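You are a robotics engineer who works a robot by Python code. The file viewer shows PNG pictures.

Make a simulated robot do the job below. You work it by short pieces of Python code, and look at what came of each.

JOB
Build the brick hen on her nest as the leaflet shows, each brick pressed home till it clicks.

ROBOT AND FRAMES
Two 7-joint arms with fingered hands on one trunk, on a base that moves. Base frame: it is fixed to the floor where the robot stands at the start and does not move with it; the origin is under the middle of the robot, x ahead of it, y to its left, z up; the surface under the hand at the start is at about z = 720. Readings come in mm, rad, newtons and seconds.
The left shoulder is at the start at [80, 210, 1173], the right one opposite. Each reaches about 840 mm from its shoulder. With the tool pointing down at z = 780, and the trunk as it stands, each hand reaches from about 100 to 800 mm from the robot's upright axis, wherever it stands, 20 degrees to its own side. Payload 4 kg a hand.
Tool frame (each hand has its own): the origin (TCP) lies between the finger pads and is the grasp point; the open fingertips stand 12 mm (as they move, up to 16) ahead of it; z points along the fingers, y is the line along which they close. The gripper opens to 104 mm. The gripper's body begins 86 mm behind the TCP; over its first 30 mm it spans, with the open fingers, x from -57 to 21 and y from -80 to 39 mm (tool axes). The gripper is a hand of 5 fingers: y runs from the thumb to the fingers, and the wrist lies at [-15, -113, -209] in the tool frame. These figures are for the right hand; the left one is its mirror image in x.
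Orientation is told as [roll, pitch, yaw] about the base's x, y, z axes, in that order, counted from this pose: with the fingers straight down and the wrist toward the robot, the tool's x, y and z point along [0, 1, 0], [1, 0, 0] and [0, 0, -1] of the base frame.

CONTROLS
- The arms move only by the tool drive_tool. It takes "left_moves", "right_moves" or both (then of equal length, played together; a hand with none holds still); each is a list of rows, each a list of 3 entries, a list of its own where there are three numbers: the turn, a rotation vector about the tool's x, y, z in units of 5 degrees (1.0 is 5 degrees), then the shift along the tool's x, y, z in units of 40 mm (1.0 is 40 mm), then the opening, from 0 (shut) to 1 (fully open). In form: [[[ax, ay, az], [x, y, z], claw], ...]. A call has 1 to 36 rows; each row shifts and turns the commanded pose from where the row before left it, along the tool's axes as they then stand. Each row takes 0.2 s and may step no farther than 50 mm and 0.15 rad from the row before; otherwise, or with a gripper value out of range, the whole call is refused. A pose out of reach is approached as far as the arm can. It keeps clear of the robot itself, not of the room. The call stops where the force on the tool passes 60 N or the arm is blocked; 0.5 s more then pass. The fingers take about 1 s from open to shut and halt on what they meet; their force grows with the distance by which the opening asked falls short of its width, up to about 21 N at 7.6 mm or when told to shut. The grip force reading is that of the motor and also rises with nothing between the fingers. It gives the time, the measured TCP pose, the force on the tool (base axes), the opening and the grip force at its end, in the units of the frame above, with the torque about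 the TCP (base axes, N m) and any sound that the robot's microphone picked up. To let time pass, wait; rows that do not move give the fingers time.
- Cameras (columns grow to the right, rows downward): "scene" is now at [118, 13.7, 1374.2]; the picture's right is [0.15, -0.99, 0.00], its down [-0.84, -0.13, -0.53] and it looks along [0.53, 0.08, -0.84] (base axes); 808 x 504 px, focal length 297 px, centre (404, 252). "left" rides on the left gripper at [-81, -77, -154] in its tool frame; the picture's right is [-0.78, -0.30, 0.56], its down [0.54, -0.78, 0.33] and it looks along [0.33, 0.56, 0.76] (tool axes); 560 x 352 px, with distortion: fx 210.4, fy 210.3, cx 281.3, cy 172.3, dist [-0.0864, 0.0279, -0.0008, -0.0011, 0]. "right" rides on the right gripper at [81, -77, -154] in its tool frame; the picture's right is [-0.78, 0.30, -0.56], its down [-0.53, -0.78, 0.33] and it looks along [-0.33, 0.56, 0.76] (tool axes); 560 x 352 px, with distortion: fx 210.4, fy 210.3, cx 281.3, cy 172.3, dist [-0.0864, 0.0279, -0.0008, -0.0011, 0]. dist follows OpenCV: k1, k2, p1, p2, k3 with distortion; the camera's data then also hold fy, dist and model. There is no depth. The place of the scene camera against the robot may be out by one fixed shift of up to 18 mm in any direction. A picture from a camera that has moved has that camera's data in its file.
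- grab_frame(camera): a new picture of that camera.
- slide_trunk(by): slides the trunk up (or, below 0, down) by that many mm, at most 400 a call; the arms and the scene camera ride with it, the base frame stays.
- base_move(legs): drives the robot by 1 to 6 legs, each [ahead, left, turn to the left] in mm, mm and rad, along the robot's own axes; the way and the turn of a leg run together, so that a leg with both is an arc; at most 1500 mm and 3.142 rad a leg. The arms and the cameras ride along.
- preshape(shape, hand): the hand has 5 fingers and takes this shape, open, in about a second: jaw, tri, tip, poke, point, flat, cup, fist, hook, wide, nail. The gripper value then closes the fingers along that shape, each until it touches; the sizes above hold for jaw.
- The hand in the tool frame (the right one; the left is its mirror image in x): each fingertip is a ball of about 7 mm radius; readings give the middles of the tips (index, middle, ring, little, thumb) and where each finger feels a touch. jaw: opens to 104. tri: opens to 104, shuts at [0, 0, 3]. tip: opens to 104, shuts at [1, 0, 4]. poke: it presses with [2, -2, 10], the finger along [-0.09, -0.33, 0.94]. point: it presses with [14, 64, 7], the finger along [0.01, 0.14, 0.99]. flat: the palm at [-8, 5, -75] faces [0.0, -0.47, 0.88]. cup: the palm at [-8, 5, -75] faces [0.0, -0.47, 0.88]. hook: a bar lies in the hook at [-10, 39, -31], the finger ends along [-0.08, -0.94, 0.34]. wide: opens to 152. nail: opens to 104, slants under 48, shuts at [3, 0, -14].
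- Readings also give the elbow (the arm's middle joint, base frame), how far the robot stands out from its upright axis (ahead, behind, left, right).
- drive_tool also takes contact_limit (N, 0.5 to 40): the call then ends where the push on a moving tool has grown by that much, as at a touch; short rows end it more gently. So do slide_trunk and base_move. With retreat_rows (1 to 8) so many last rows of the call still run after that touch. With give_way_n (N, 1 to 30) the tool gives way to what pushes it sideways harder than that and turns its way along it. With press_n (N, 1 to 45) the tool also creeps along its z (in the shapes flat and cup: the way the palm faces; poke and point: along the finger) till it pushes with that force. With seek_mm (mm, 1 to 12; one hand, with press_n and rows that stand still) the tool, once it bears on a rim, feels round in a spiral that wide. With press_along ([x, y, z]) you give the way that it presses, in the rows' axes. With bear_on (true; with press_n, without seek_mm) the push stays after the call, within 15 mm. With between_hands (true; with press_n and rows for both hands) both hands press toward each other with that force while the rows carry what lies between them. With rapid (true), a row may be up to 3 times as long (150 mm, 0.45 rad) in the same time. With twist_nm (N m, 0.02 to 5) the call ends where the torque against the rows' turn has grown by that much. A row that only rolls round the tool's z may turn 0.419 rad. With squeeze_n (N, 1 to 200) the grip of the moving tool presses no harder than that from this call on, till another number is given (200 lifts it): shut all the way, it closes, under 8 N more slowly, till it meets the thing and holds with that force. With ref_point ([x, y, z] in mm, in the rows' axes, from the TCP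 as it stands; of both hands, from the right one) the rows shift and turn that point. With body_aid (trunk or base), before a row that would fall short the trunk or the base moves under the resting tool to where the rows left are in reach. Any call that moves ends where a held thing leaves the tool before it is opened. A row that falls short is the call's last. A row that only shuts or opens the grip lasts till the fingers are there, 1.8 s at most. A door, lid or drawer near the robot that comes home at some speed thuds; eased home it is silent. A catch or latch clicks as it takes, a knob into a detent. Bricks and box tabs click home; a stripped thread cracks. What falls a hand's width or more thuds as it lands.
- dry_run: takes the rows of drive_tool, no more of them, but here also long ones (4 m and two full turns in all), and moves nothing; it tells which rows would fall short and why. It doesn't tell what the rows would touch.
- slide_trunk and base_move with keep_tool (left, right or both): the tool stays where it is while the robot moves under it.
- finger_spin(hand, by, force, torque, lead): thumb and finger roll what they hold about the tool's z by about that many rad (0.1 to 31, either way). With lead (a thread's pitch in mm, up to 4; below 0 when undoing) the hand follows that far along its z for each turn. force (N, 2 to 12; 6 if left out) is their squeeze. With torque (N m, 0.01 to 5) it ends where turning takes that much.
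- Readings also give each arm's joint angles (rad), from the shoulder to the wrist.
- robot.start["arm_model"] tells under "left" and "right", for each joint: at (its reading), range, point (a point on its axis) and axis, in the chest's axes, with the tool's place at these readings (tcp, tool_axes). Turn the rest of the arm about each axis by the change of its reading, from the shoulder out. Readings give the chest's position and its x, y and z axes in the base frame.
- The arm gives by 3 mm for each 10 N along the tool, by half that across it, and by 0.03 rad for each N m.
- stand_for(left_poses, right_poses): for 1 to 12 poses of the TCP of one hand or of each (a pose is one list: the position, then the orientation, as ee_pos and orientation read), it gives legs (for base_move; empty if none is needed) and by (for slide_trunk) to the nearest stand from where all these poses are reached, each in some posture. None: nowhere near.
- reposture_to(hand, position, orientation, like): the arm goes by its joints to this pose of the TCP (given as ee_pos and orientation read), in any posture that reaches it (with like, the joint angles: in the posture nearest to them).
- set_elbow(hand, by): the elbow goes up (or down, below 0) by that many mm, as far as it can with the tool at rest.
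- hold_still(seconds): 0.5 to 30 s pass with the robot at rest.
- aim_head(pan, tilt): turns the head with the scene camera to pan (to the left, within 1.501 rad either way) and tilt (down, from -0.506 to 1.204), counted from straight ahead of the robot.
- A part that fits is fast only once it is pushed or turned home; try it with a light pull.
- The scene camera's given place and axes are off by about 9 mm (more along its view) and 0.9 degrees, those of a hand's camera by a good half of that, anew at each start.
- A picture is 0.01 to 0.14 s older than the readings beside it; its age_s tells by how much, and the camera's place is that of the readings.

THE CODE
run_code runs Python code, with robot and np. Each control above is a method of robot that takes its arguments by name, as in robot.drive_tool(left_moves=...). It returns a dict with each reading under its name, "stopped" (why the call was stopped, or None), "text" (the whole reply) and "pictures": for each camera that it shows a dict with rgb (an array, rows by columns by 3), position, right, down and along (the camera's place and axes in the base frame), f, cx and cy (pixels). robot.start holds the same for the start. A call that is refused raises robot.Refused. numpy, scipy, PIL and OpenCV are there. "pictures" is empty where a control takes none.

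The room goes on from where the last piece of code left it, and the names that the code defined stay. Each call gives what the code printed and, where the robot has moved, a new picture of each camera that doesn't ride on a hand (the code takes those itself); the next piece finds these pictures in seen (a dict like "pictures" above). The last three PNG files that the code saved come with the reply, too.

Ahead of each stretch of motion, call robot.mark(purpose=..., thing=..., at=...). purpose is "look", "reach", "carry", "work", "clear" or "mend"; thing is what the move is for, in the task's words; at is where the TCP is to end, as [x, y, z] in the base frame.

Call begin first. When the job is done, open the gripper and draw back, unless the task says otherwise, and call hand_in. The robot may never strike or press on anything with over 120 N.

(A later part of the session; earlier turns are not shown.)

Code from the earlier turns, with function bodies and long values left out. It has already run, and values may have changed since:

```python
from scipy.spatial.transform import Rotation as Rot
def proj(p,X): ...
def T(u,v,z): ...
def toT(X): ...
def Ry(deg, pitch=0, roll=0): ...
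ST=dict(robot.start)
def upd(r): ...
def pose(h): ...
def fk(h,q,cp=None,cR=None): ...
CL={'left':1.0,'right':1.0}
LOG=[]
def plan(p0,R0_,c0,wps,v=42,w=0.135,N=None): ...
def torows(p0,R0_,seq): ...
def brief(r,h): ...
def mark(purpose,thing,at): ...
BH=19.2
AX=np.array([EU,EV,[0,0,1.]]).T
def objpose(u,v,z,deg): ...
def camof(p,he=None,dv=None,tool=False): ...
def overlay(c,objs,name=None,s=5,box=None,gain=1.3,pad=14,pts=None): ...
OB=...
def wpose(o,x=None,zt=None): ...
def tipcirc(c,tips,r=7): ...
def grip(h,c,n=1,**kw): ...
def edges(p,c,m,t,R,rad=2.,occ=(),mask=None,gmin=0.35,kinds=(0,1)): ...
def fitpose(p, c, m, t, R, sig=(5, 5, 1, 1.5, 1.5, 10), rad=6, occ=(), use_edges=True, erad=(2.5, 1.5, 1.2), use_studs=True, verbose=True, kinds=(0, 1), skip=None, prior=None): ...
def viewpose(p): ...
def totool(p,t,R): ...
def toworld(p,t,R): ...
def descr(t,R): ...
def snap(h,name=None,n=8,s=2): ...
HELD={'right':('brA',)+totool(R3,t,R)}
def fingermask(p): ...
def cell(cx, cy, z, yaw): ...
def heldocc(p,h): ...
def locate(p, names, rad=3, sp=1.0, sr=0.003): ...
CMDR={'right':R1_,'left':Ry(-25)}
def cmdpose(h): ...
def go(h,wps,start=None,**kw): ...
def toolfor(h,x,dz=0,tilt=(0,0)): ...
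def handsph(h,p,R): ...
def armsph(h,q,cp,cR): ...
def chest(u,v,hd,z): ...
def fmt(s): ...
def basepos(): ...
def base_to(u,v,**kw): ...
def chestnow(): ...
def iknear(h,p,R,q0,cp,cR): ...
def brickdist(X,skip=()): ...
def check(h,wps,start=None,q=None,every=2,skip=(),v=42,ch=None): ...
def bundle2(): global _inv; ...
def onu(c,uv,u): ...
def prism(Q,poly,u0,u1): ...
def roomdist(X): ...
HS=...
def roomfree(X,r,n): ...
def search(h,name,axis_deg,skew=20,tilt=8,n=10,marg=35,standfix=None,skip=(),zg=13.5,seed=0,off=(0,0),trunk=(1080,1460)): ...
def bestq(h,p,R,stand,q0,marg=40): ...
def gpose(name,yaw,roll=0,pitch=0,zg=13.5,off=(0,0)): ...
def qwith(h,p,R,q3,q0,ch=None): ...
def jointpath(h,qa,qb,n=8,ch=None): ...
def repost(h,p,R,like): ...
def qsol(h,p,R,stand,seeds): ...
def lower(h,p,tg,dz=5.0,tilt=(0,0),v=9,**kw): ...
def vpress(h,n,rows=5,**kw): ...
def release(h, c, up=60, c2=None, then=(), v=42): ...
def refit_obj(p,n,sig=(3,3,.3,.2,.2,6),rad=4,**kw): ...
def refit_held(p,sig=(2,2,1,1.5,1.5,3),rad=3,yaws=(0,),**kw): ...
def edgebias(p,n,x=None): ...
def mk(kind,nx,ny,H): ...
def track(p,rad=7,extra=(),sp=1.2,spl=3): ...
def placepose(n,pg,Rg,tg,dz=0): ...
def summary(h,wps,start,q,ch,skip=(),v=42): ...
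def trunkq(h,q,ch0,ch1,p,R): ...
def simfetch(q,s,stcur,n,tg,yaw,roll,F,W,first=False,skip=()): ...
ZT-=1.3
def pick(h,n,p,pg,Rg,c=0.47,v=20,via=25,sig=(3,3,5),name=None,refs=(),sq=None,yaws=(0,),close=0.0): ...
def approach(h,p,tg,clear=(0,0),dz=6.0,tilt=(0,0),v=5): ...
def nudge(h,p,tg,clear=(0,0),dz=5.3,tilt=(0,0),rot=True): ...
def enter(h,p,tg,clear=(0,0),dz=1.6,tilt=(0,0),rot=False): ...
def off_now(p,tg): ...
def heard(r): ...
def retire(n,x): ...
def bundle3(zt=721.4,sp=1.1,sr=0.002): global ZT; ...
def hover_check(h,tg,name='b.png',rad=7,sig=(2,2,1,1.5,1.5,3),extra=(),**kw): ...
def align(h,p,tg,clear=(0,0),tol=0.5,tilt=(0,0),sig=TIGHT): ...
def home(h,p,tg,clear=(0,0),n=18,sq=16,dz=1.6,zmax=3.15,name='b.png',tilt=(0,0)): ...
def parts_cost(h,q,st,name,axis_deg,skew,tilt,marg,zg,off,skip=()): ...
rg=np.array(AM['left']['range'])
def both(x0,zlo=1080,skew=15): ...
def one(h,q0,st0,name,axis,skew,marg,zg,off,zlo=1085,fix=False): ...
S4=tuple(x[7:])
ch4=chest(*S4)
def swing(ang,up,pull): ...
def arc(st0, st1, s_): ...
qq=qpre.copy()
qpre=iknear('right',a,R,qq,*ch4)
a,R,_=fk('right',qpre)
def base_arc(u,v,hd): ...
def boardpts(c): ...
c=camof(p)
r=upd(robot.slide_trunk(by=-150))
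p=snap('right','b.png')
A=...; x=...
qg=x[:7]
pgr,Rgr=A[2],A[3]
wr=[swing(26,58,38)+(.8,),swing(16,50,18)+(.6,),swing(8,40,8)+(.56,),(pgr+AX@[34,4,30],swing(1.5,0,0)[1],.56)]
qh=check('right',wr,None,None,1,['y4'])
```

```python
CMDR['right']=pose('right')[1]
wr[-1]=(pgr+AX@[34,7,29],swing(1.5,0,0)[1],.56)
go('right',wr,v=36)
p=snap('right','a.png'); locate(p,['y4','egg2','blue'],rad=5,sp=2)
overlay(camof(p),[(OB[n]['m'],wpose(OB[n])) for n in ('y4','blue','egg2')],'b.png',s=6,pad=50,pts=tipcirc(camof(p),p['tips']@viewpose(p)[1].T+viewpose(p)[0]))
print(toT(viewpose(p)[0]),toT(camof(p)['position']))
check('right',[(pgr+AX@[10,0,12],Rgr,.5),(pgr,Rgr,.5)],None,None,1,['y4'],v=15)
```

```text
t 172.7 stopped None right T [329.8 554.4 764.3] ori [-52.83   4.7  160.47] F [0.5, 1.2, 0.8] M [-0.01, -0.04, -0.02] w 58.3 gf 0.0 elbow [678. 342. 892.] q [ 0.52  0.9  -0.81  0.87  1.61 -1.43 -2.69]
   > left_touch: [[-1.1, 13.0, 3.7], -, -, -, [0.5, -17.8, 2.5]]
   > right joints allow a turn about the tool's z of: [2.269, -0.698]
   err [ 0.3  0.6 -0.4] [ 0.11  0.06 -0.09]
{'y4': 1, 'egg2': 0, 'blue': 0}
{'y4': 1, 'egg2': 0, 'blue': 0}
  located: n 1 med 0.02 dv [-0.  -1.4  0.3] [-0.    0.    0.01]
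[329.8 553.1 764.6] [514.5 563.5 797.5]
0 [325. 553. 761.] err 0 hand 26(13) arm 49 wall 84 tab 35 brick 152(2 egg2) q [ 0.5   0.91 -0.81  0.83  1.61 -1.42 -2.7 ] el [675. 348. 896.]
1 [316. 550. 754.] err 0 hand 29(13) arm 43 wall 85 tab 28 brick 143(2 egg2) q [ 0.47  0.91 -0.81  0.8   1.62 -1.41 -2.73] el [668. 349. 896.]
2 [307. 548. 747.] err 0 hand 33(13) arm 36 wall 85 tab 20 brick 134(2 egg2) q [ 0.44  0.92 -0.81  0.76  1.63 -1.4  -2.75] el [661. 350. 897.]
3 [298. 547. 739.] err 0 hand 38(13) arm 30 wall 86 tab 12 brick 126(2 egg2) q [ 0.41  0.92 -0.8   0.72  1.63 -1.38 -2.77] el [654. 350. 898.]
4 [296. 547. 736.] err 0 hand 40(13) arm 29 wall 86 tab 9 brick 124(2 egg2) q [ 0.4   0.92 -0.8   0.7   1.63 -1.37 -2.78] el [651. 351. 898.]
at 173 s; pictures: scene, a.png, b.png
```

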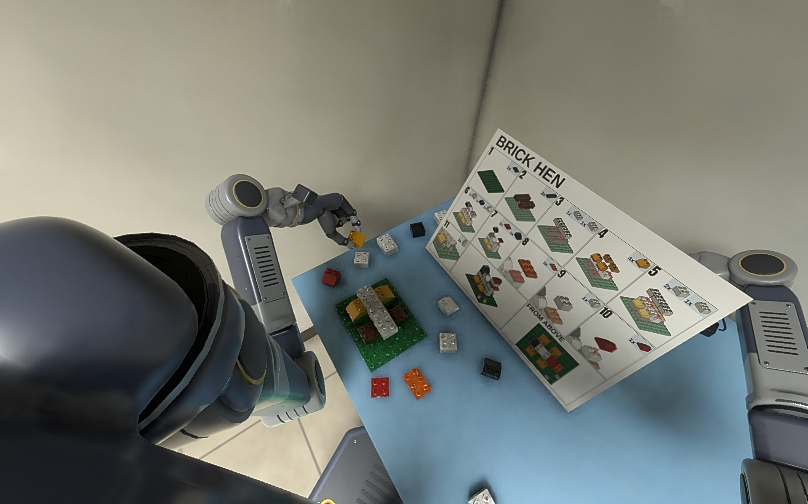

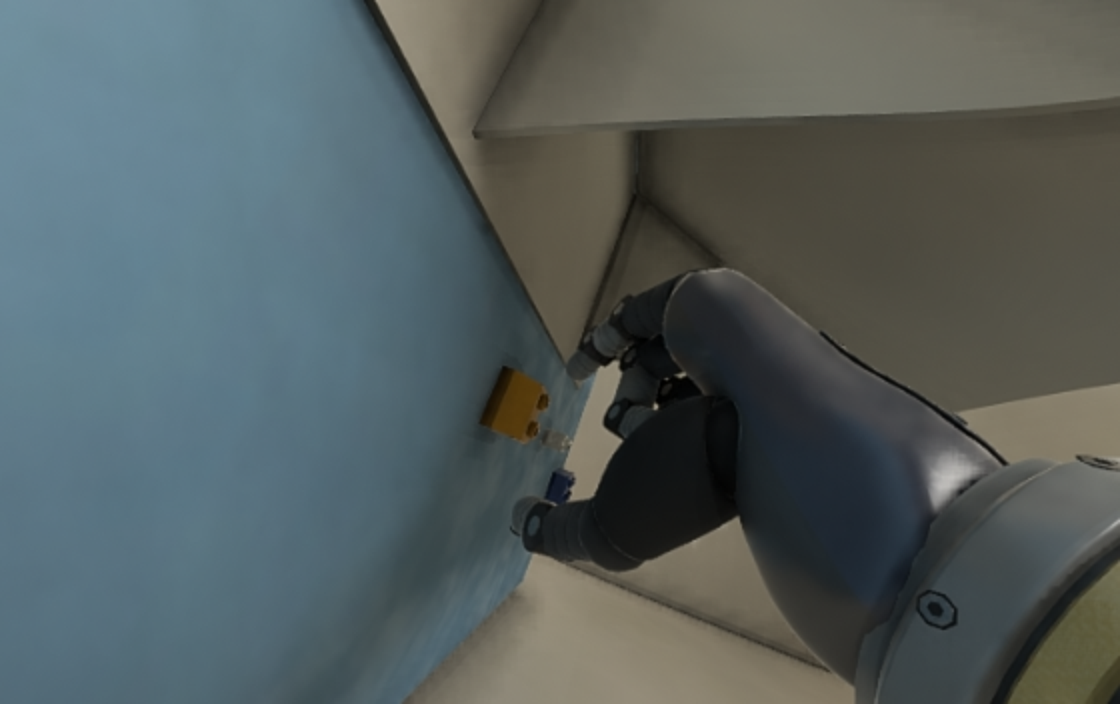

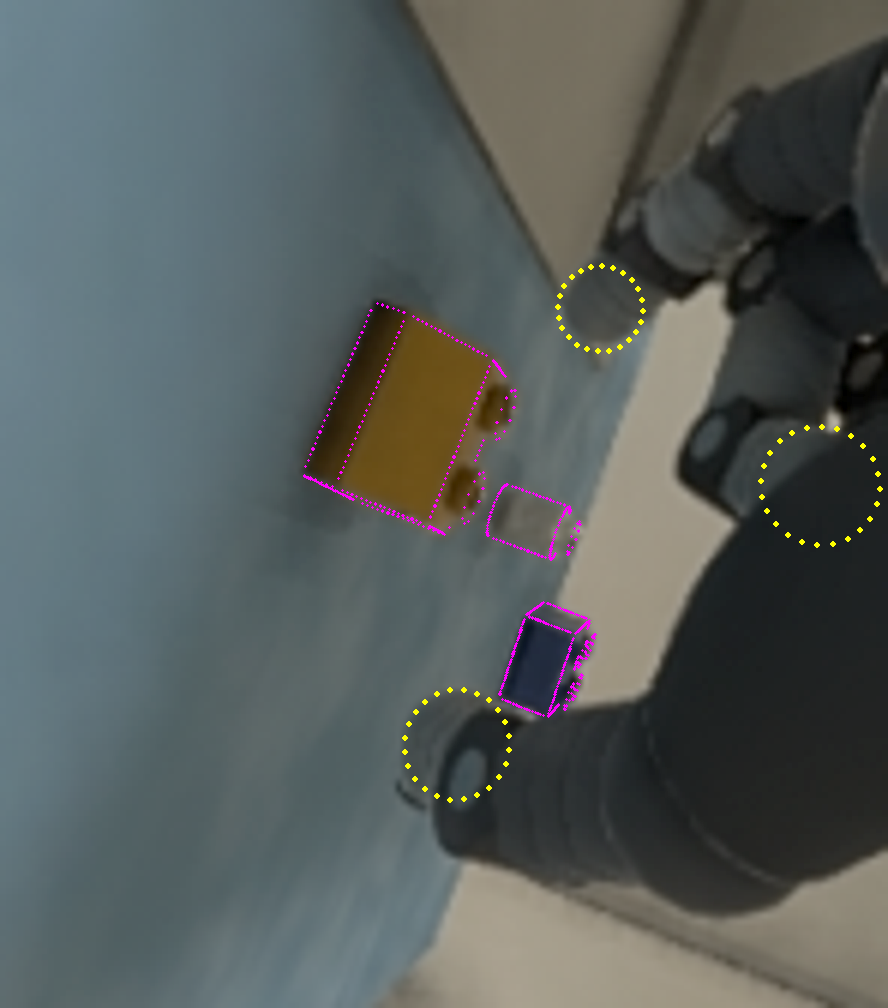

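```python
X4=OB['y4']['x'].copy()
pg=pgr+AX@[-0.8,0,-0.8]
go('right',[(pg+AX@[10,-0.5,11],Rgr,.54),(pg,Rgr,.52)],start=viewpose(p),v=16)
p=snap('right'); locate(p,['y4'],rad=3,sp=1.2)
vp=viewpose(p); tips=p['tips']@vp[1].T+vp[0]; t,R=wpose(OB['y4']); print('tips in brick frame',((tips-t)@R)[[0,4]].round(1))
overlay(camof(p),[(OB[n]['m'],wpose(OB[n])) for n in ('y4',)],'b.png',s=8,pad=40,pts=tipcirc(camof(p),tips))
```

```text
t 174.2 stopped None right T [295.2 546.9 734.5] ori [-52.71   4.58 162.02] F [0.6, -0.8, 0.7] M [0.0, -0.04, -0.04] w 53.0 gf 0.0 elbow [650. 348. 896.] q [ 0.4   0.91 -0.79  0.71  1.62 -1.37 -2.78]
   > left_touch: [[-0.8, 14.7, 4.1], -, -, -, [-0.5, -17.9, 3.6]]
   > right joints allow a turn about the tool's z of: [2.269, -0.524]
   err [ 0.5  0.  -0.4] [-0.    0.17 -0.03]
{'y4': 0}
  no studs
tips in brick frame [[-15.2 -31.3   8.1]
 [  5.2  33.2  14.3]]
at 174 s; pictures: scene, b.png
```

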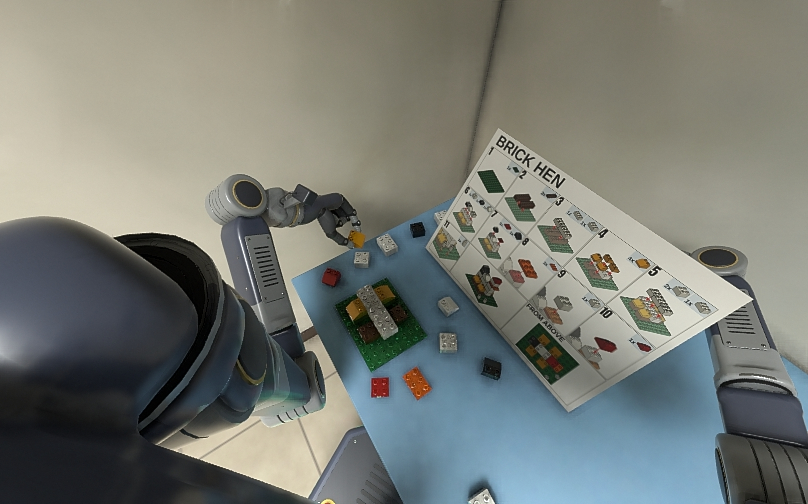

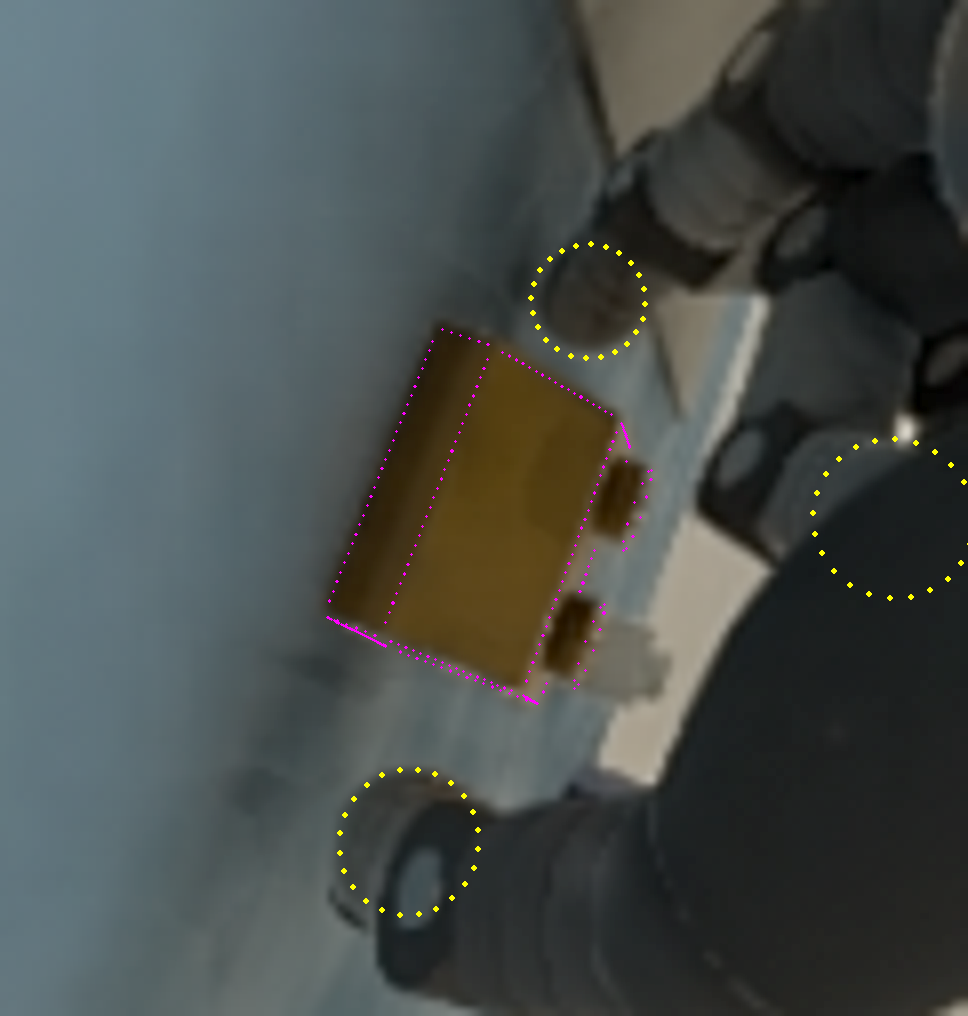

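```python
grip('right',0.0,squeeze_n=10)
OB['y4']['held']=True
q_=snap('right'); HELD['right']=('y4',)+totool(q_,*wpose(OB['y4'])); heldocc(q_,'right')
t,R=refit_held(q_,sig=(2,3,1.5,1,1,6),rad=3,use_studs=False,erad=(4,2.5,1.5,1.2))
vp=viewpose(q_); tips=q_['tips']@vp[1].T+vp[0]; print('tips in brick frame',((tips-t)@R)[[0,4]].round(1))
overlay(camof(q_),[(OB['y4']['m'],(t,R))],'b.png',s=8,pad=40,pts=tipcirc(camof(q_),tips))
```

```text
t 176.1 stopped None right T [295.3 546.8 734.8] ori [-52.71   4.58 162.02] F [0.3, -0.1, 1.8] M [0.02, 0.03, 0.01] w 29.5 gf 9.8 elbow [650. 347. 898.] q [ 0.4   0.91 -0.79  0.71  1.62 -1.37 -2.78]
   > left_touch: [[-1.8, 13.6, 4.6], -, -, -, [-0.3, -18.4, 2.4]]
   > right_touch: [[1.3, 16.3, 4.2], -, -, -, [0.8, -16.9, 2.7]]
   > right joints allow a turn about the tool's z of: [2.269, -0.524]
   tips [[0.7, 20.1, 4.1], [-8.9, -4.3, -53.1], [-23.7, -7.3, -61.7], [-36.5, -7.4, -66.5], [0.3, -22.1, 2.4]]
  fit: studs 0 med 0.00 edges 91 med 0.22 d [-0.3 -1.6 -0.1] [-0.3  0.1  1.4] sd [1.18 0.18 0.29] [0.67 0.82 0.88]
  held y4 in tool [11.81  1.31  6.8 ] world T [296.9 546.1 721.2] rpy [-0.29  0.09 -0.15]
tips in brick frame [[-10.4 -17.3   8.8]
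 [  3.5  22.3  13.8]]
at 176 s; pictures: scene, b.png
```

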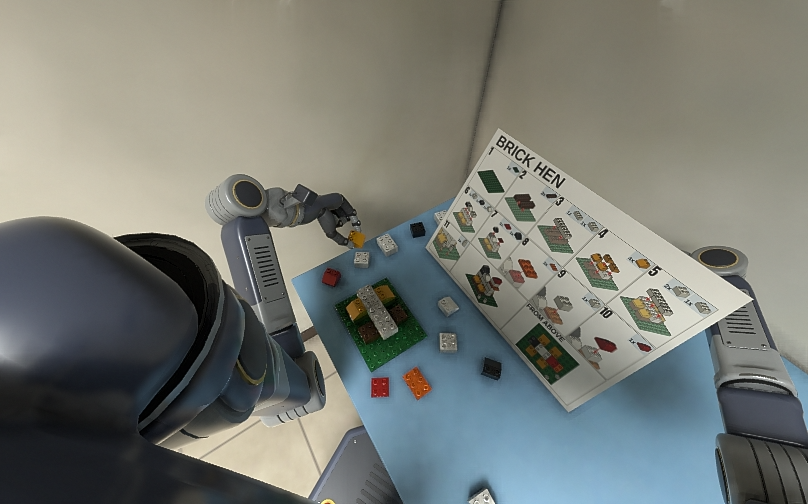

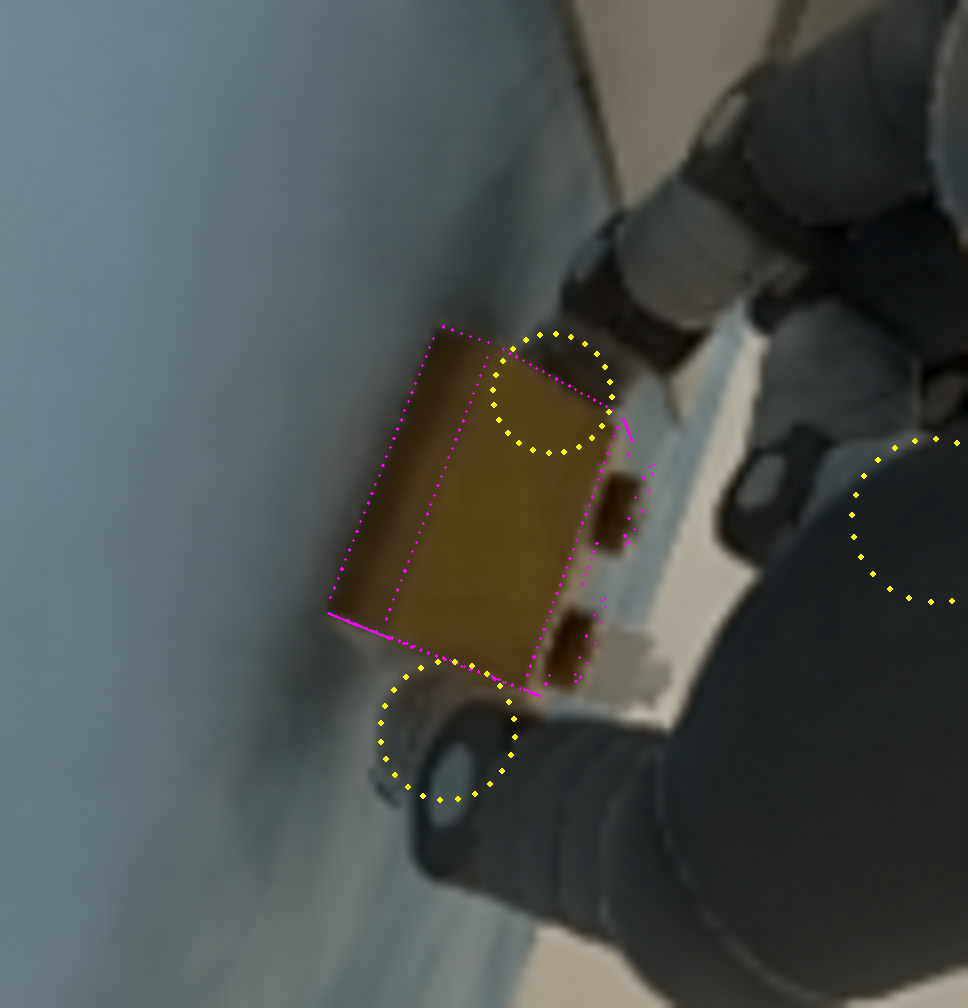

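```python
c=camof(q_); m=OB['y4']['m']; best=None
for dy in (0,-3,-6,-9):
    for dv_ in (0,1.5):
        x=X4+[0,dv_,0,dy]; t0,R0=objpose(x[0],x[1],ZT-0.5,x[3])
        t,R=fitpose(q_,c,m,t0,R0,sig=(2,2,1,.7,.7,3),use_studs=False,verbose=False)
        ed=edges(q_,c,m,t,R,0.8,(),fingermask(q_)); sc_=ed[3].sum(); print(dy,dv_,descr(t,R),round(sc_,1))
        if best is None or sc_>best[0]: best=(sc_,t,R)
_,t,R=best; HELD['right']=('y4',)+totool(q_,t,R)
print('tips in brick frame',((tips-t)@R)[[0,4]].round(1))
overlay(c,[(m,(t,R))],'b.png',s=8,pad=30,gain=2,pts=tipcirc(c,tips))
```

```text
0 0 T [296.7 546.1 721.2] rpy [-0.15  0.01 -0.31] 75.6
0 1.5 T [299.1 547.9 721.7] rpy [ 0.32 -0.17 -5.7 ] 65.5
-3 0 T [296.6 546.1 721.1] rpy [-0.14  0.05 -0.52] 76.0
-3 1.5 T [299.1 547.9 721.6] rpy [ 0.32 -0.19 -6.34] 64.2
-6 0 T [299.2 547.9 721.7] rpy [ 0.32 -0.14 -6.79] 64.1
-6 1.5 T [299.2 548.  721.7] rpy [ 0.33 -0.16 -6.84] 64.5
-9 0 T [299.1 548.  721.7] rpy [ 0.38 -0.15 -7.33] 62.6
-9 1.5 T [299.  548.  721.7] rpy [ 0.38 -0.14 -7.43] 62.5
tips in brick frame [[-10.  -17.3   9. ]
 [  3.6  22.4  13.8]]
at 176 s; pictures: b.png
```

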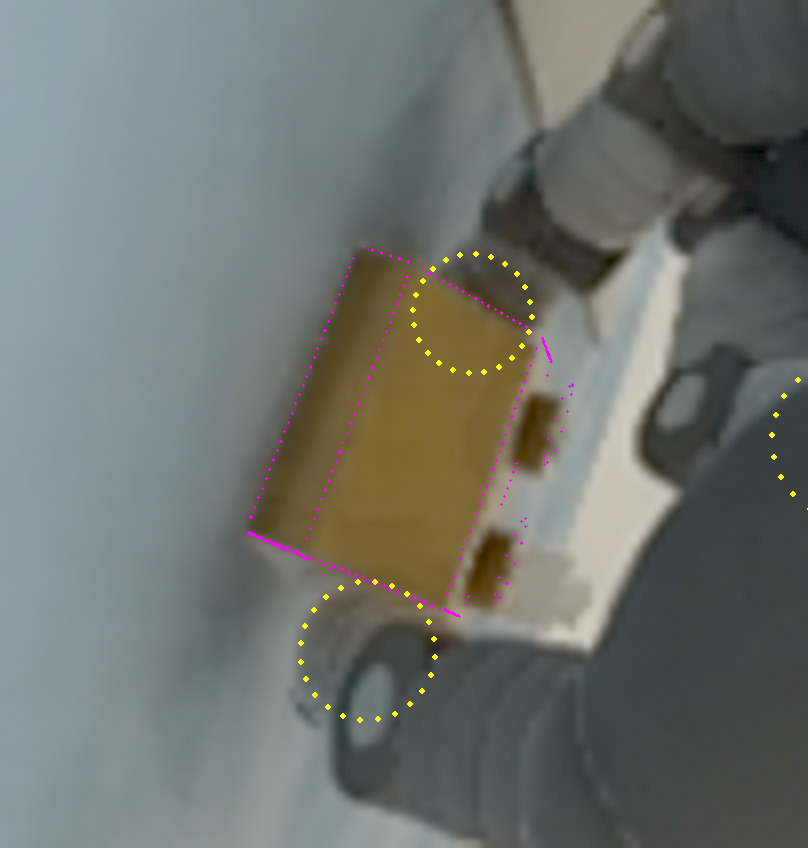

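```python
x=X4+[0,1.5,0,-4]; t0,R0=objpose(x[0],x[1],ZT-0.5,x[3]); t,R=fitpose(q_,c,m,t0,R0,sig=(2,2,1,.4,.4,3),use_studs=False); HELD['right']=('y4',)+totool(q_,t,R)
print(descr(t,R),((tips-t)@R)[[0,4]].round(1)); retire('y4',X4)
vp=viewpose(q_)
wo=[(vp[0]+AX@[12,4,22],vp[1],0),swing(7,40,4)+(0,),swing(16,50,16)+(0,),swing(30,55,45)+(0,)]
summary('right',wo,vp,np.array(ST['right_joint angles']),chestnow(),['y4'])
mark('carry','yellow slope',T(580,230,735))
go('right',wo,start=vp,v=34)
p=snap('right','b.png')
st0=np.r_[basepos()[0],basepos()[1],1223]; M=(350,-205,0,1223)
for s_ in (0,.25,.5,.75,1):
    st,w,d=arc(st0,M,s_)
    for h in ('left','right'):
        X,r,a,b,pts=armsph(h,np.array(ST[h+'_joint angles']),*chest(*st)); dd=roomfree(X,r,len(HS)); print(s_,st.round(),h,toT(a).round(),[float(x.min().round()) for x in dd],(brickdist(X)[0]-r).min().round(),toT(pts[3]).round())
```

```text
fit: studs 0 med 0.00 edges 86 med 0.25 d [ 2.1 -1.   0.9] [ 0.1 -0.1 -1. ] sd [1.13 0.27 0.29] [0.38 0.38 1.06]
T [299.3 547.9 721.7] rpy [ 0.11 -0.05 -6.52] [[-10.6 -20.3   8.5]
 [ -1.1  20.6  13.1]]
    err 0 leaf 35 wall 70 brick 133 body 201 lim 0.25(j7) step 0.10 q [ 1.05  0.8  -0.72  1.1   1.49 -1.5  -2.54] el [779. 287. 872.]
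t 179.4 stopped None right T [565.4 628.5 788.4] ori [-52.77   4.18 132.23] F [-0.4, -0.4, -0.1] M [0.0, -0.01, 0.0] w 28.8 gf 10.2 elbow [778. 284. 872.] q [ 1.06  0.8  -0.74  1.09  1.51 -1.49 -2.55]
   > left_touch: [[-0.5, 14.1, 3.8], -, -, -, [-0.2, -18.0, 2.9]]
   > right_touch: [[-1.4, 16.3, 5.1], -, -, -, [-0.1, -17.5, 2.3]]
   > right joints allow a turn about the tool's z of: [2.269, -3.665]
   err [-0.5  1.2 -2.3] [-0.41  0.1   0.17]
0 [ 512.  -48.   28. 1223.] left [ 24. 154. 938.] [222.0, 150.0, 143.0] 155.0 [240. -65. 927.]
0 [ 512.  -48.   28. 1223.] right [566. 629. 922.] [103.0, 77.0, 196.0] 337.0 [ 782.  289. 1005.]
0.25 [ 479.  -94.   21. 1223.] left [ 20. 166. 938.] [212.0, 142.0, 143.0] 156.0 [207. -78. 927.]
0.25 [ 479.  -94.   21. 1223.] right [615. 571. 922.] [97.0, 137.0, 196.0] 312.0 [ 788.  207. 1005.]
0.5 [ 441. -136.   14. 1223.] left [ 16. 178. 938.] [201.0, 128.0, 143.0] 159.0 [172. -87. 927.]
0.5 [ 441. -136.   14. 1223.] right [657. 507. 922.] [110.0, 204.0, 196.0] 297.0 [ 784.  125. 1005.]
0.75 [ 397. -173.    7. 1223.] left [ 15. 190. 938.] [190.0, 108.0, 143.0] 162.0 [137. -92. 927.]
0.75 [ 397. -173.    7. 1223.] right [691. 438. 922.] [138.0, 275.0, 196.0] 290.0 [ 771.   44. 1005.]
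1 [ 350. -205.    0. 1223.] left [ 15. 203. 938.] [178.0, 91.0, 143.0] 166.0 [102. -92. 927.]
1 [ 350. -205.    0. 1223.] right [716. 366. 922.] [176.0, 350.0, 196.0] 281.0 [ 747.  -35. 1005.]
at 179 s; pictures: scene, b.png
```

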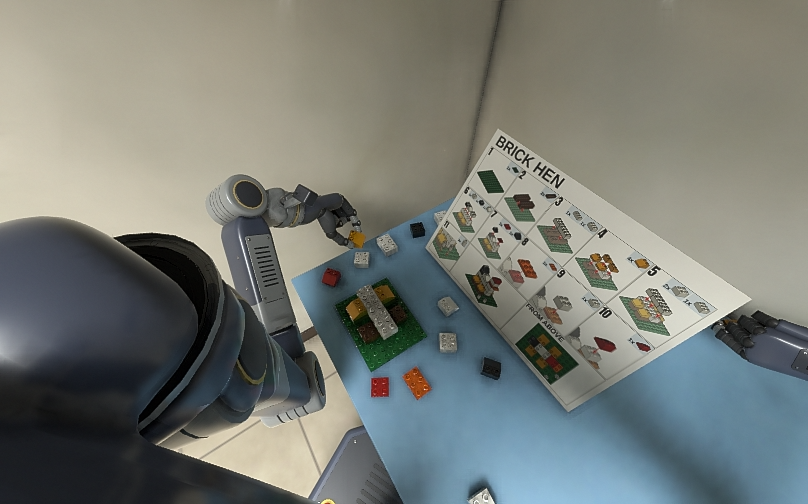

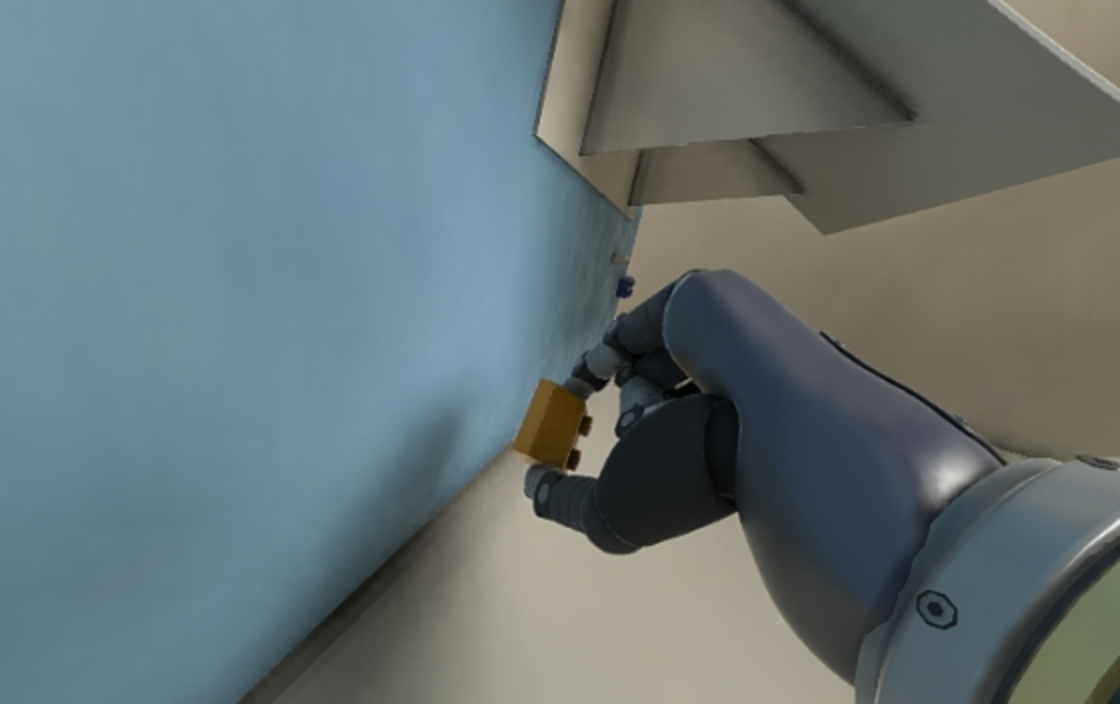

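```python
def tp(tg,yaw,roll=0,pitch=0,zg=14):
    x=cell(*tg); R=Ry(yaw,pitch,roll); return T(x[0],x[1],ZT+x[2]+zg)-R[:,2]*3,R
tasks=[('right','y4 set',(T(580,230,735),Ry(80,4,-52))),('right','y4 up',(T(580,230,740),Ry(91))),('right','pl62',tp((6,2,BH,0),90)),('right','y3',(T(150,243,738),Ry(45))),('right','pl66',tp((6,6,BH,0),90)),
 ('right','wsl',gpose('wsl',90.7)),('right','bsl',gpose('bsl',125.6)),('right','w22d',gpose('w22d',84.4)),('right','redp',gpose('redp',59.7)),('right','orange',gpose('orange',1.4)),('right','p74',tp((7,4,2*BH,0),0)),('right','p24',tp((2,4,4*BH,0),0)),('right','p74top',tp((7,4,6*BH,0),0)),('right','rsl',gpose('rsl',126.4)),
 ('left','y3set',(T(150,243,738),Ry(37,0,-30))),('left','w22b',gpose('w22b',-29.6)),('left','w23b',gpose('w23b',-2)),('left','blk',gpose('blk',-18.6)),('left','w22c',gpose('w22c',-11.6)),('left','p24',tp((2,4,2*BH,0),0)),('left','p454',tp((4.5,4,2*BH,0),0)),('left','p24b',tp((2,4,3*BH,0),0)),('left','p74top',tp((7,4,5*BH,0),0))]
def natq(h,p,R,ch,q3=0):
    best=None
    for q0 in ([.3,.3,0,1.5,.3,-1.3,0],[.3,.3,0,1.5,.5,-1.3,-1.5]):
        q=qwith(h,p,R,q3,np.array(q0,float),ch); a,b,_=fk(h,q,*ch); e=np.linalg.norm(a-p)+100*Rot.from_matrix(R.T@b).magnitude()
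        if best is None or e<best[0]-.01: best=(e,q)
    return best
stands=[(350,-205,0,1223),(350,-205,0,1280),(350,-250,0,1223),(350,-250,0,1270),(350,-290,0,1223),(300,-260,0,1230)]
for h,nm,(a,R) in tasks:
    s=''
    for st in stands:
        e,q=natq(h,a,R,chest(*st)); L=np.minimum(q-rg[:,0],rg[:,1]-q); s+=' | %3.0f %.2f j%d q4 %.1f'%(e,L.min(),L.argmin()+1,q[3])
    print('%-5s %-7s'%(h,nm),s)
```

```text
right y4 set   |   0 0.25 j7 q4 1.5 |   0 0.06 j7 q4 1.2 |   0 0.32 j7 q4 1.4 |   0 0.15 j7 q4 1.2 |   0 0.36 j7 q4 1.3 |   0 0.25 j7 q4 1.3
right y4 up    |   0 0.25 j6 q4 1.2 |   0 0.40 j6 q4 1.0 |   0 0.31 j6 q4 0.9 |   0 0.45 j6 q4 0.8 |   0 0.39 j6 q4 0.7 |   0 0.32 j6 q4 0.8
right pl62     |   0 0.81 j6 q4 1.5 |   0 0.98 j6 q4 1.3 |   0 0.78 j6 q4 1.4 |   0 0.92 j6 q4 1.2 |   0 0.77 j6 q4 1.2 |   0 0.73 j6 q4 1.4
right y3       |   0 0.90 j4 q4 0.9 |   0 0.67 j4 q4 0.7 |   0 0.71 j4 q4 0.7 |   0 0.49 j4 q4 0.5 |   0 0.48 j4 q4 0.5 |   0 0.84 j4 q4 0.9
right pl66     |   0 0.78 j6 q4 1.3 |   0 0.94 j6 q4 1.1 |   0 0.78 j6 q4 1.1 |   0 0.91 j6 q4 1.0 |   0 0.79 j6 q4 1.0 |   0 0.71 j6 q4 1.2
right wsl      |   0 0.81 j6 q4 0.9 |   0 0.61 j4 q4 0.6 |   0 0.59 j4 q4 0.6 |   0 0.32 j4 q4 0.4 |   0 0.21 j4 q4 0.2 |   0 0.64 j4 q4 0.7
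right bsl      |   0 0.30 j6 q4 0.8 |   0 0.48 j6 q4 0.6 |   0 0.39 j6 q4 0.5 |   0 0.13 j4 q4 0.2 |   4 0.00 j4 q4 0.0 |   0 0.37 j6 q4 0.4
right w22d     |   0 0.31 j6 q4 1.7 |   0 0.46 j6 q4 1.5 |   0 0.32 j6 q4 1.6 |   0 0.45 j6 q4 1.4 |   0 0.34 j6 q4 1.4 |   0 0.25 j6 q4 1.5
right redp     |   0 0.78 j4 q4 1.8 |   0 0.91 j2 q4 1.6 |   0 0.86 j4 q4 1.7 |   0 1.01 j2 q4 1.5 |   0 0.95 j4 q4 1.6 |   0 0.83 j4 q4 1.7
right orange   |   0 0.75 j6 q4 1.7 |   0 0.82 j1 q4 1.5 |   0 0.82 j6 q4 1.6 |   0 0.95 j6 q4 1.4 |   0 0.87 j6 q4 1.5 |   0 0.90 j4 q4 1.7
right p74      |   0 0.53 j6 q4 1.5 |   0 0.67 j1 q4 1.3 |   0 0.61 j6 q4 1.4 |   0 0.73 j6 q4 1.3 |   0 0.67 j6 q4 1.3 |   0 0.66 j6 q4 1.5
right p24      |   0 0.46 j6 q4 1.2 |   0 0.60 j1 q4 1.1 |   0 0.54 j6 q4 1.2 |   0 0.66 j6 q4 1.0 |   0 0.61 j6 q4 1.1 |   0 0.54 j6 q4 1.3
right p74top   |   0 0.32 j6 q4 1.6 |   0 0.48 j6 q4 1.5 |   0 0.40 j6 q4 1.6 |   0 0.53 j6 q4 1.5 |   0 0.46 j6 q4 1.5 |   0 0.44 j6 q4 1.7
right rsl      |   0 0.27 j4 q4 0.3 |  13 0.00 j4 q4 0.0 |   7 0.00 j4 q4 0.0 |  25 0.00 j4 q4 0.0 |  24 0.00 j4 q4 0.0 |   0 0.32 j4 q4 0.4
left  y3set    |   0 0.90 j4 q4 1.7 |   0 0.94 j2 q4 1.4 |   0 1.02 j4 q4 1.6 |   0 1.07 j2 q4 1.4 |   0 1.14 j4 q4 1.4 |   0 1.07 j4 q4 1.5
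left  w22b     |   0 0.62 j6 q4 1.7 |   0 0.77 j6 q4 1.5 |   0 0.67 j6 q4 1.6 |   0 0.80 j6 q4 1.4 |   0 0.71 j6 q4 1.4 |   0 0.79 j6 q4 1.6
left  w23b     |   0 0.95 j4 q4 1.6 |   0 1.12 j2 q4 1.4 |   0 0.99 j6 q4 1.5 |   0 1.14 j6 q4 1.3 |   0 1.02 j6 q4 1.3 |   0 1.06 j6 q4 1.5
left  blk      |   0 0.90 j6 q4 1.2 |   0 1.01 j4 q4 1.0 |   0 0.96 j6 q4 1.1 |   0 0.85 j4 q4 0.9 |   0 0.83 j4 q4 0.9 |   0 1.03 j6 q4 1.1
left  w22c     |   0 0.94 j4 q4 1.0 |   0 0.71 j4 q4 0.7 |   0 0.68 j4 q4 0.7 |   0 0.45 j4 q4 0.5 |   0 0.35 j4 q4 0.4 |   0 0.67 j4 q4 0.7
left  p24      |   0 0.47 j4 q4 2.1 |   0 0.62 j2 q4 1.9 |   0 0.56 j4 q4 2.0 |   0 0.71 j4 q4 1.9 |   0 0.66 j4 q4 1.9 |   0 0.61 j4 q4 2.0
left  p454     |   0 0.47 j4 q4 2.1 |   0 0.62 j2 q4 1.9 |   0 0.56 j4 q4 2.0 |   0 0.71 j4 q4 1.9 |   0 0.66 j4 q4 1.9 |   0 0.64 j4 q4 1.9
left  p24b     |   0 0.41 j4 q4 2.2 |   0 0.59 j4 q4 2.0 |   0 0.50 j4 q4 2.1 |   0 0.65 j4 q4 1.9 |   0 0.60 j4 q4 2.0 |   0 0.55 j4 q4 2.0
left  p74top   |   0 0.32 j4 q4 2.2 |   0 0.49 j4 q4 2.1 |   0 0.42 j4 q4 2.1 |   0 0.55 j4 q4 2.0 |   0 0.53 j4 q4 2.0 |   0 0.53 j4 q4 2.0
at 179 s; pictures: none, as the robot has not moved
```

```python
r=upd(robot.slide_trunk(by=137))
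base_arc(322,-232,0)
print(toT(chestnow()[0]))
pl_=snap('left','a.png'); pr_=snap('right','b.png')
```

```text
base (array([ 320.1, -230.7]), np.float64(0.44647717042118856)) stopped None
t 184.2 stopped None left T [-18.1 172.5 942.2] ori [-29.62   0.11  12.54] F [0.1, 0.2, 0.1] M [0.02, 0.0, 0.0] w 25.6 gf 9.7 elbow [  69. -122.  934.] q [ 0.88  0.23 -0.03  1.93  0.76 -1.74 -0.15]
   > left_touch: [[-0.8, 13.7, 3.3], -, -, -, [0.0, -18.6, 1.9]]
   > right_touch: [[-1.4, 16.6, 5.9], -, -, -, [0.6, -16.4, 2.3]]
t 184.2 stopped None right T [682.5 339.7 924.8] ori [-52.83   4.35 104.55] F [0.2, -0.3, 0.1] M [0.01, 0.01, -0.01] w 28.8 gf 10.2 elbow [ 717.  -65. 1009.] q [ 1.07  0.81 -0.75  1.09  1.52 -1.49 -2.55]
   > left_touch: [[-0.8, 13.7, 3.3], -, -, -, [0.0, -18.6, 1.9]]
   > right_touch: [[-1.4, 16.6, 5.9], -, -, -, [0.6, -16.4, 2.3]]
[ 319.3 -231.5 1228.7]
at 184 s; pictures: scene, a.png, b.png
```

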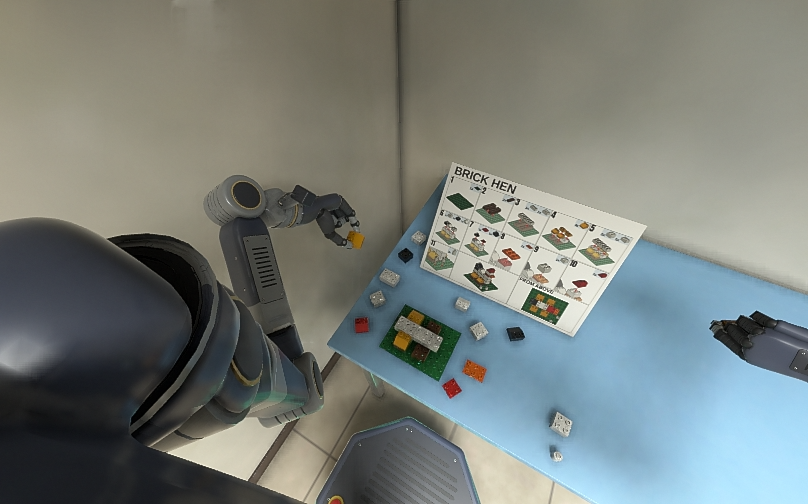

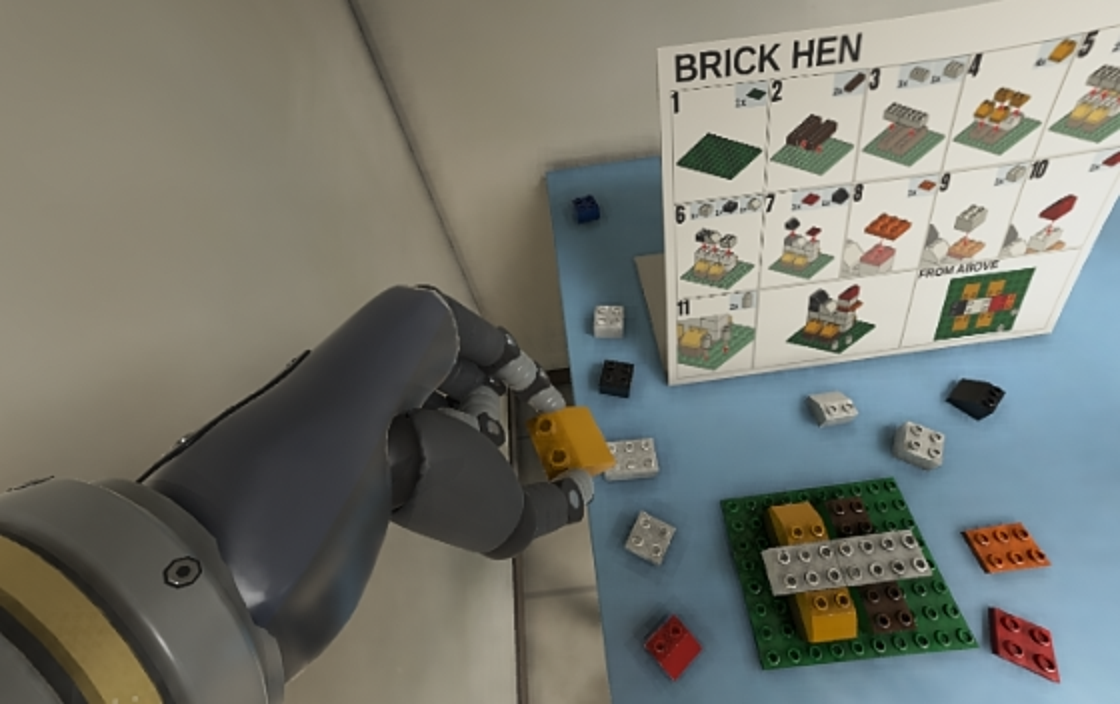

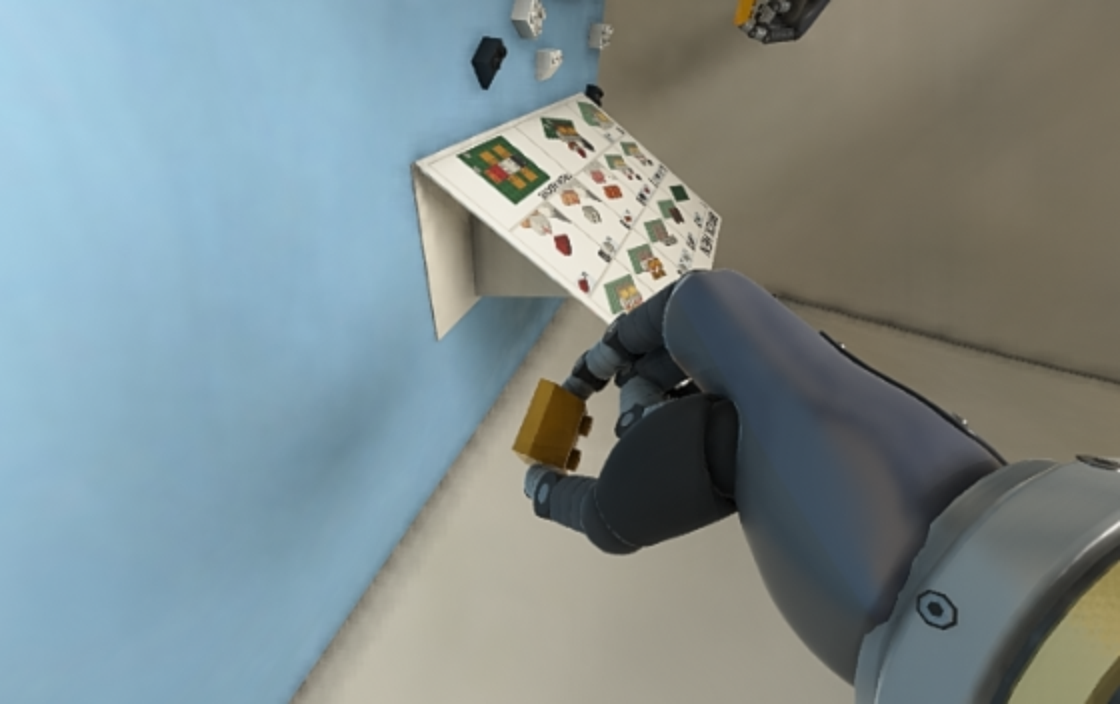

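```python
heldocc(pl_,'left'); locate(pl_,['plate','w22b','blk','w22c','orange','redp','w22a'],rad=5,sp=2.5)
refit_held(pl_,sig=(1.5,1.5,1,2,2,3)); heldocc(pr_,'right'); refit_held(pr_,sig=(1.5,1.5,1,2,2,3),use_studs=False)
overlay(camof(pr_),[(OB['y4']['m'],toworld(pr_,*HELD['right'][1:]))],'b.png',s=8,pad=25,gain=1.5)
overlay(camof(pl_),[(OB['y3']['m'],toworld(pl_,*HELD['left'][1:]))],'a.png',s=8,pad=25,gain=1.5)
def go2(wl,wr,sl=None,sr=None,v=42,w=0.135,dry=False,**kw):
    st={'left':cmdpose('left') if sl is None else sl,'right':cmdpose('right') if sr is None else sr}; W_={'left':wl,'right':wr}
    W_={h:[(a,b,CL[h] if c is None else c) for a,b,c in W_[h]] for h in W_}
    N=max(len(plan(*st[h],CL[h],W_[h],v,w)) for h in W_); assert N<=36
    rows={h+'_moves':torows(*st[h],plan(*st[h],CL[h],W_[h],v,w,N=N)) for h in W_}
    d=robot.dry_run(**rows)
    if dry or 'every row is in reach' not in d['text'] or 'short' in d['text']:
        print('DRY',N,d['text'])
        if not dry: raise RuntimeError('reach')
        return
    r=upd(robot.drive_tool(**rows,**kw)); LOG.append(r['text'])
    for h in W_: CL[h]=W_[h][-1][2]; CMDR[h]=W_[h][-1][1]; brief(r,h)
    if r['stopped']: raise RuntimeError('stopped')
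    return r
XS3=np.array([150,245,0,45.]); XS4=np.array([585,240,0,75-168.5])
pL,RL_=toolfor('left',XS3,4); pR,RR_=toolfor('right',XS4,4)
wl=[(pL+AX@[-15,-8,110],RL_,None),(pL+[0,0,30],RL_,None),(pL,RL_,None)]; wr=[(pR+AX@[10,10,90],RR_,None),(pR+[0,0,25],RR_,None),(pR,RR_,None)]
qL=summary('left',wl,pose('left'),np.array(ST['left_joint angles']),chestnow(),['y3']); qR=summary('right',wr,pose('right'),np.array(ST['right_joint angles']),chestnow(),['y4'])
X,r=handsph('right',pR,RR_); print('table',(X[:,2]-r-ZT).round())
qq=summary('right',[(T(585,240,741),Ry(86.5),None)],(pR,RR_),qR,chestnow(),['y4'])
a,R=tp((6,2,BH,0),90); qq=summary('right',[(T(560,230,830),Ry(86.5),None),(a+[0,0,70],R,None),(a,R,None)],(T(585,240,741),Ry(86.5)),qq,chestnow(),['y4','y1','brB'])
go2(wl,wr,sl=viewpose(pl_),dry=True)
```

```text
{'plate': 38, 'w22b': 3, 'blk': 4, 'w22c': 1, 'orange': 6, 'redp': 4, 'w22a': 4}
{'plate': 38, 'w22b': 3, 'blk': 4, 'w22c': 1, 'orange': 6, 'redp': 4, 'w22a': 4}
  located: n 60 med 0.14 dv [ 4.1 -0.8 -0.1] [0.06 0.5  0.24]
  fit: studs 2 med 0.08 edges 109 med 0.23 d [ 0.5  0.5 -1.1] [-0.5  0.3 -1.2] sd [0.18 0.39 0.76] [0.84 0.56 0.54]
  held y3 in tool [ 4.37 -1.41 17.35] world T [ -9.1 171.4 924.8] rpy [-0.21  1.36 19.69]
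  fit: studs 0 med 0.00 edges 101 med 0.36 d [0.6 0.3 0.8] [ 1.  -0.8 -0.3] sd [0.99 0.27 0.24] [0.84 0.75 0.96]
  held y4 in tool [12.29 -1.69  4.34] world T [686.1 336.6 912.6] rpy [  0.93  -0.73 -64.24]
    err 0 leaf 38 wall 80 brick 22 body 37 lim 0.35(j6) step 0.27 q [ 0.57 -0.18 -0.51  1.59 -0.12 -0.61  0.81] el [ 139. -220.  937.]
    err 0 leaf 65 wall 388 brick 53 body 56 lim 0.27(j7) step 0.21 q [ 1.34 -0.14 -0.72  1.43  0.99 -1.02 -2.74] el [ 476. -179.  934.]
table [  5.   7.  13.  21.  19.  32.  36.  34.  39.  50.  65.  71.  77.  44.
  45.  60.  81. 107.  18.  71.]
    err 0 leaf 61 wall 433 brick 60 body 64 lim 0.38(j7) step 0.20 q [ 0.81  0.63 -0.82  0.94  1.09 -1.51 -1.75] el [659. -49. 978.]
    err 0 leaf 67 wall 360 brick 8 body 120 lim 0.36(j6) step 0.16 q [ 0.18  0.31 -1.12  1.48  0.69 -1.1  -0.72] el [562. -73. 941.]
DRY 8 every row is in reach
left fingertips at the last pose, as now bent (base frame): [[609.0, 224.0, 740.0], [578.0, 257.0, 790.0], [571.0, 274.0, 787.0], [566.0, 285.0, 784.0], [570.0, 214.0, 741.0]]
right fingertips at the last pose, as now bent (base frame): [[452.0, -176.0, 734.0], [404.0, -167.0, 780.0], [407.0, -171.0, 797.0], [410.0, -172.0, 809.0], [427.0, -210.0, 737.0]]
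at 184 s; pictures: scene, b.png, a.png
```

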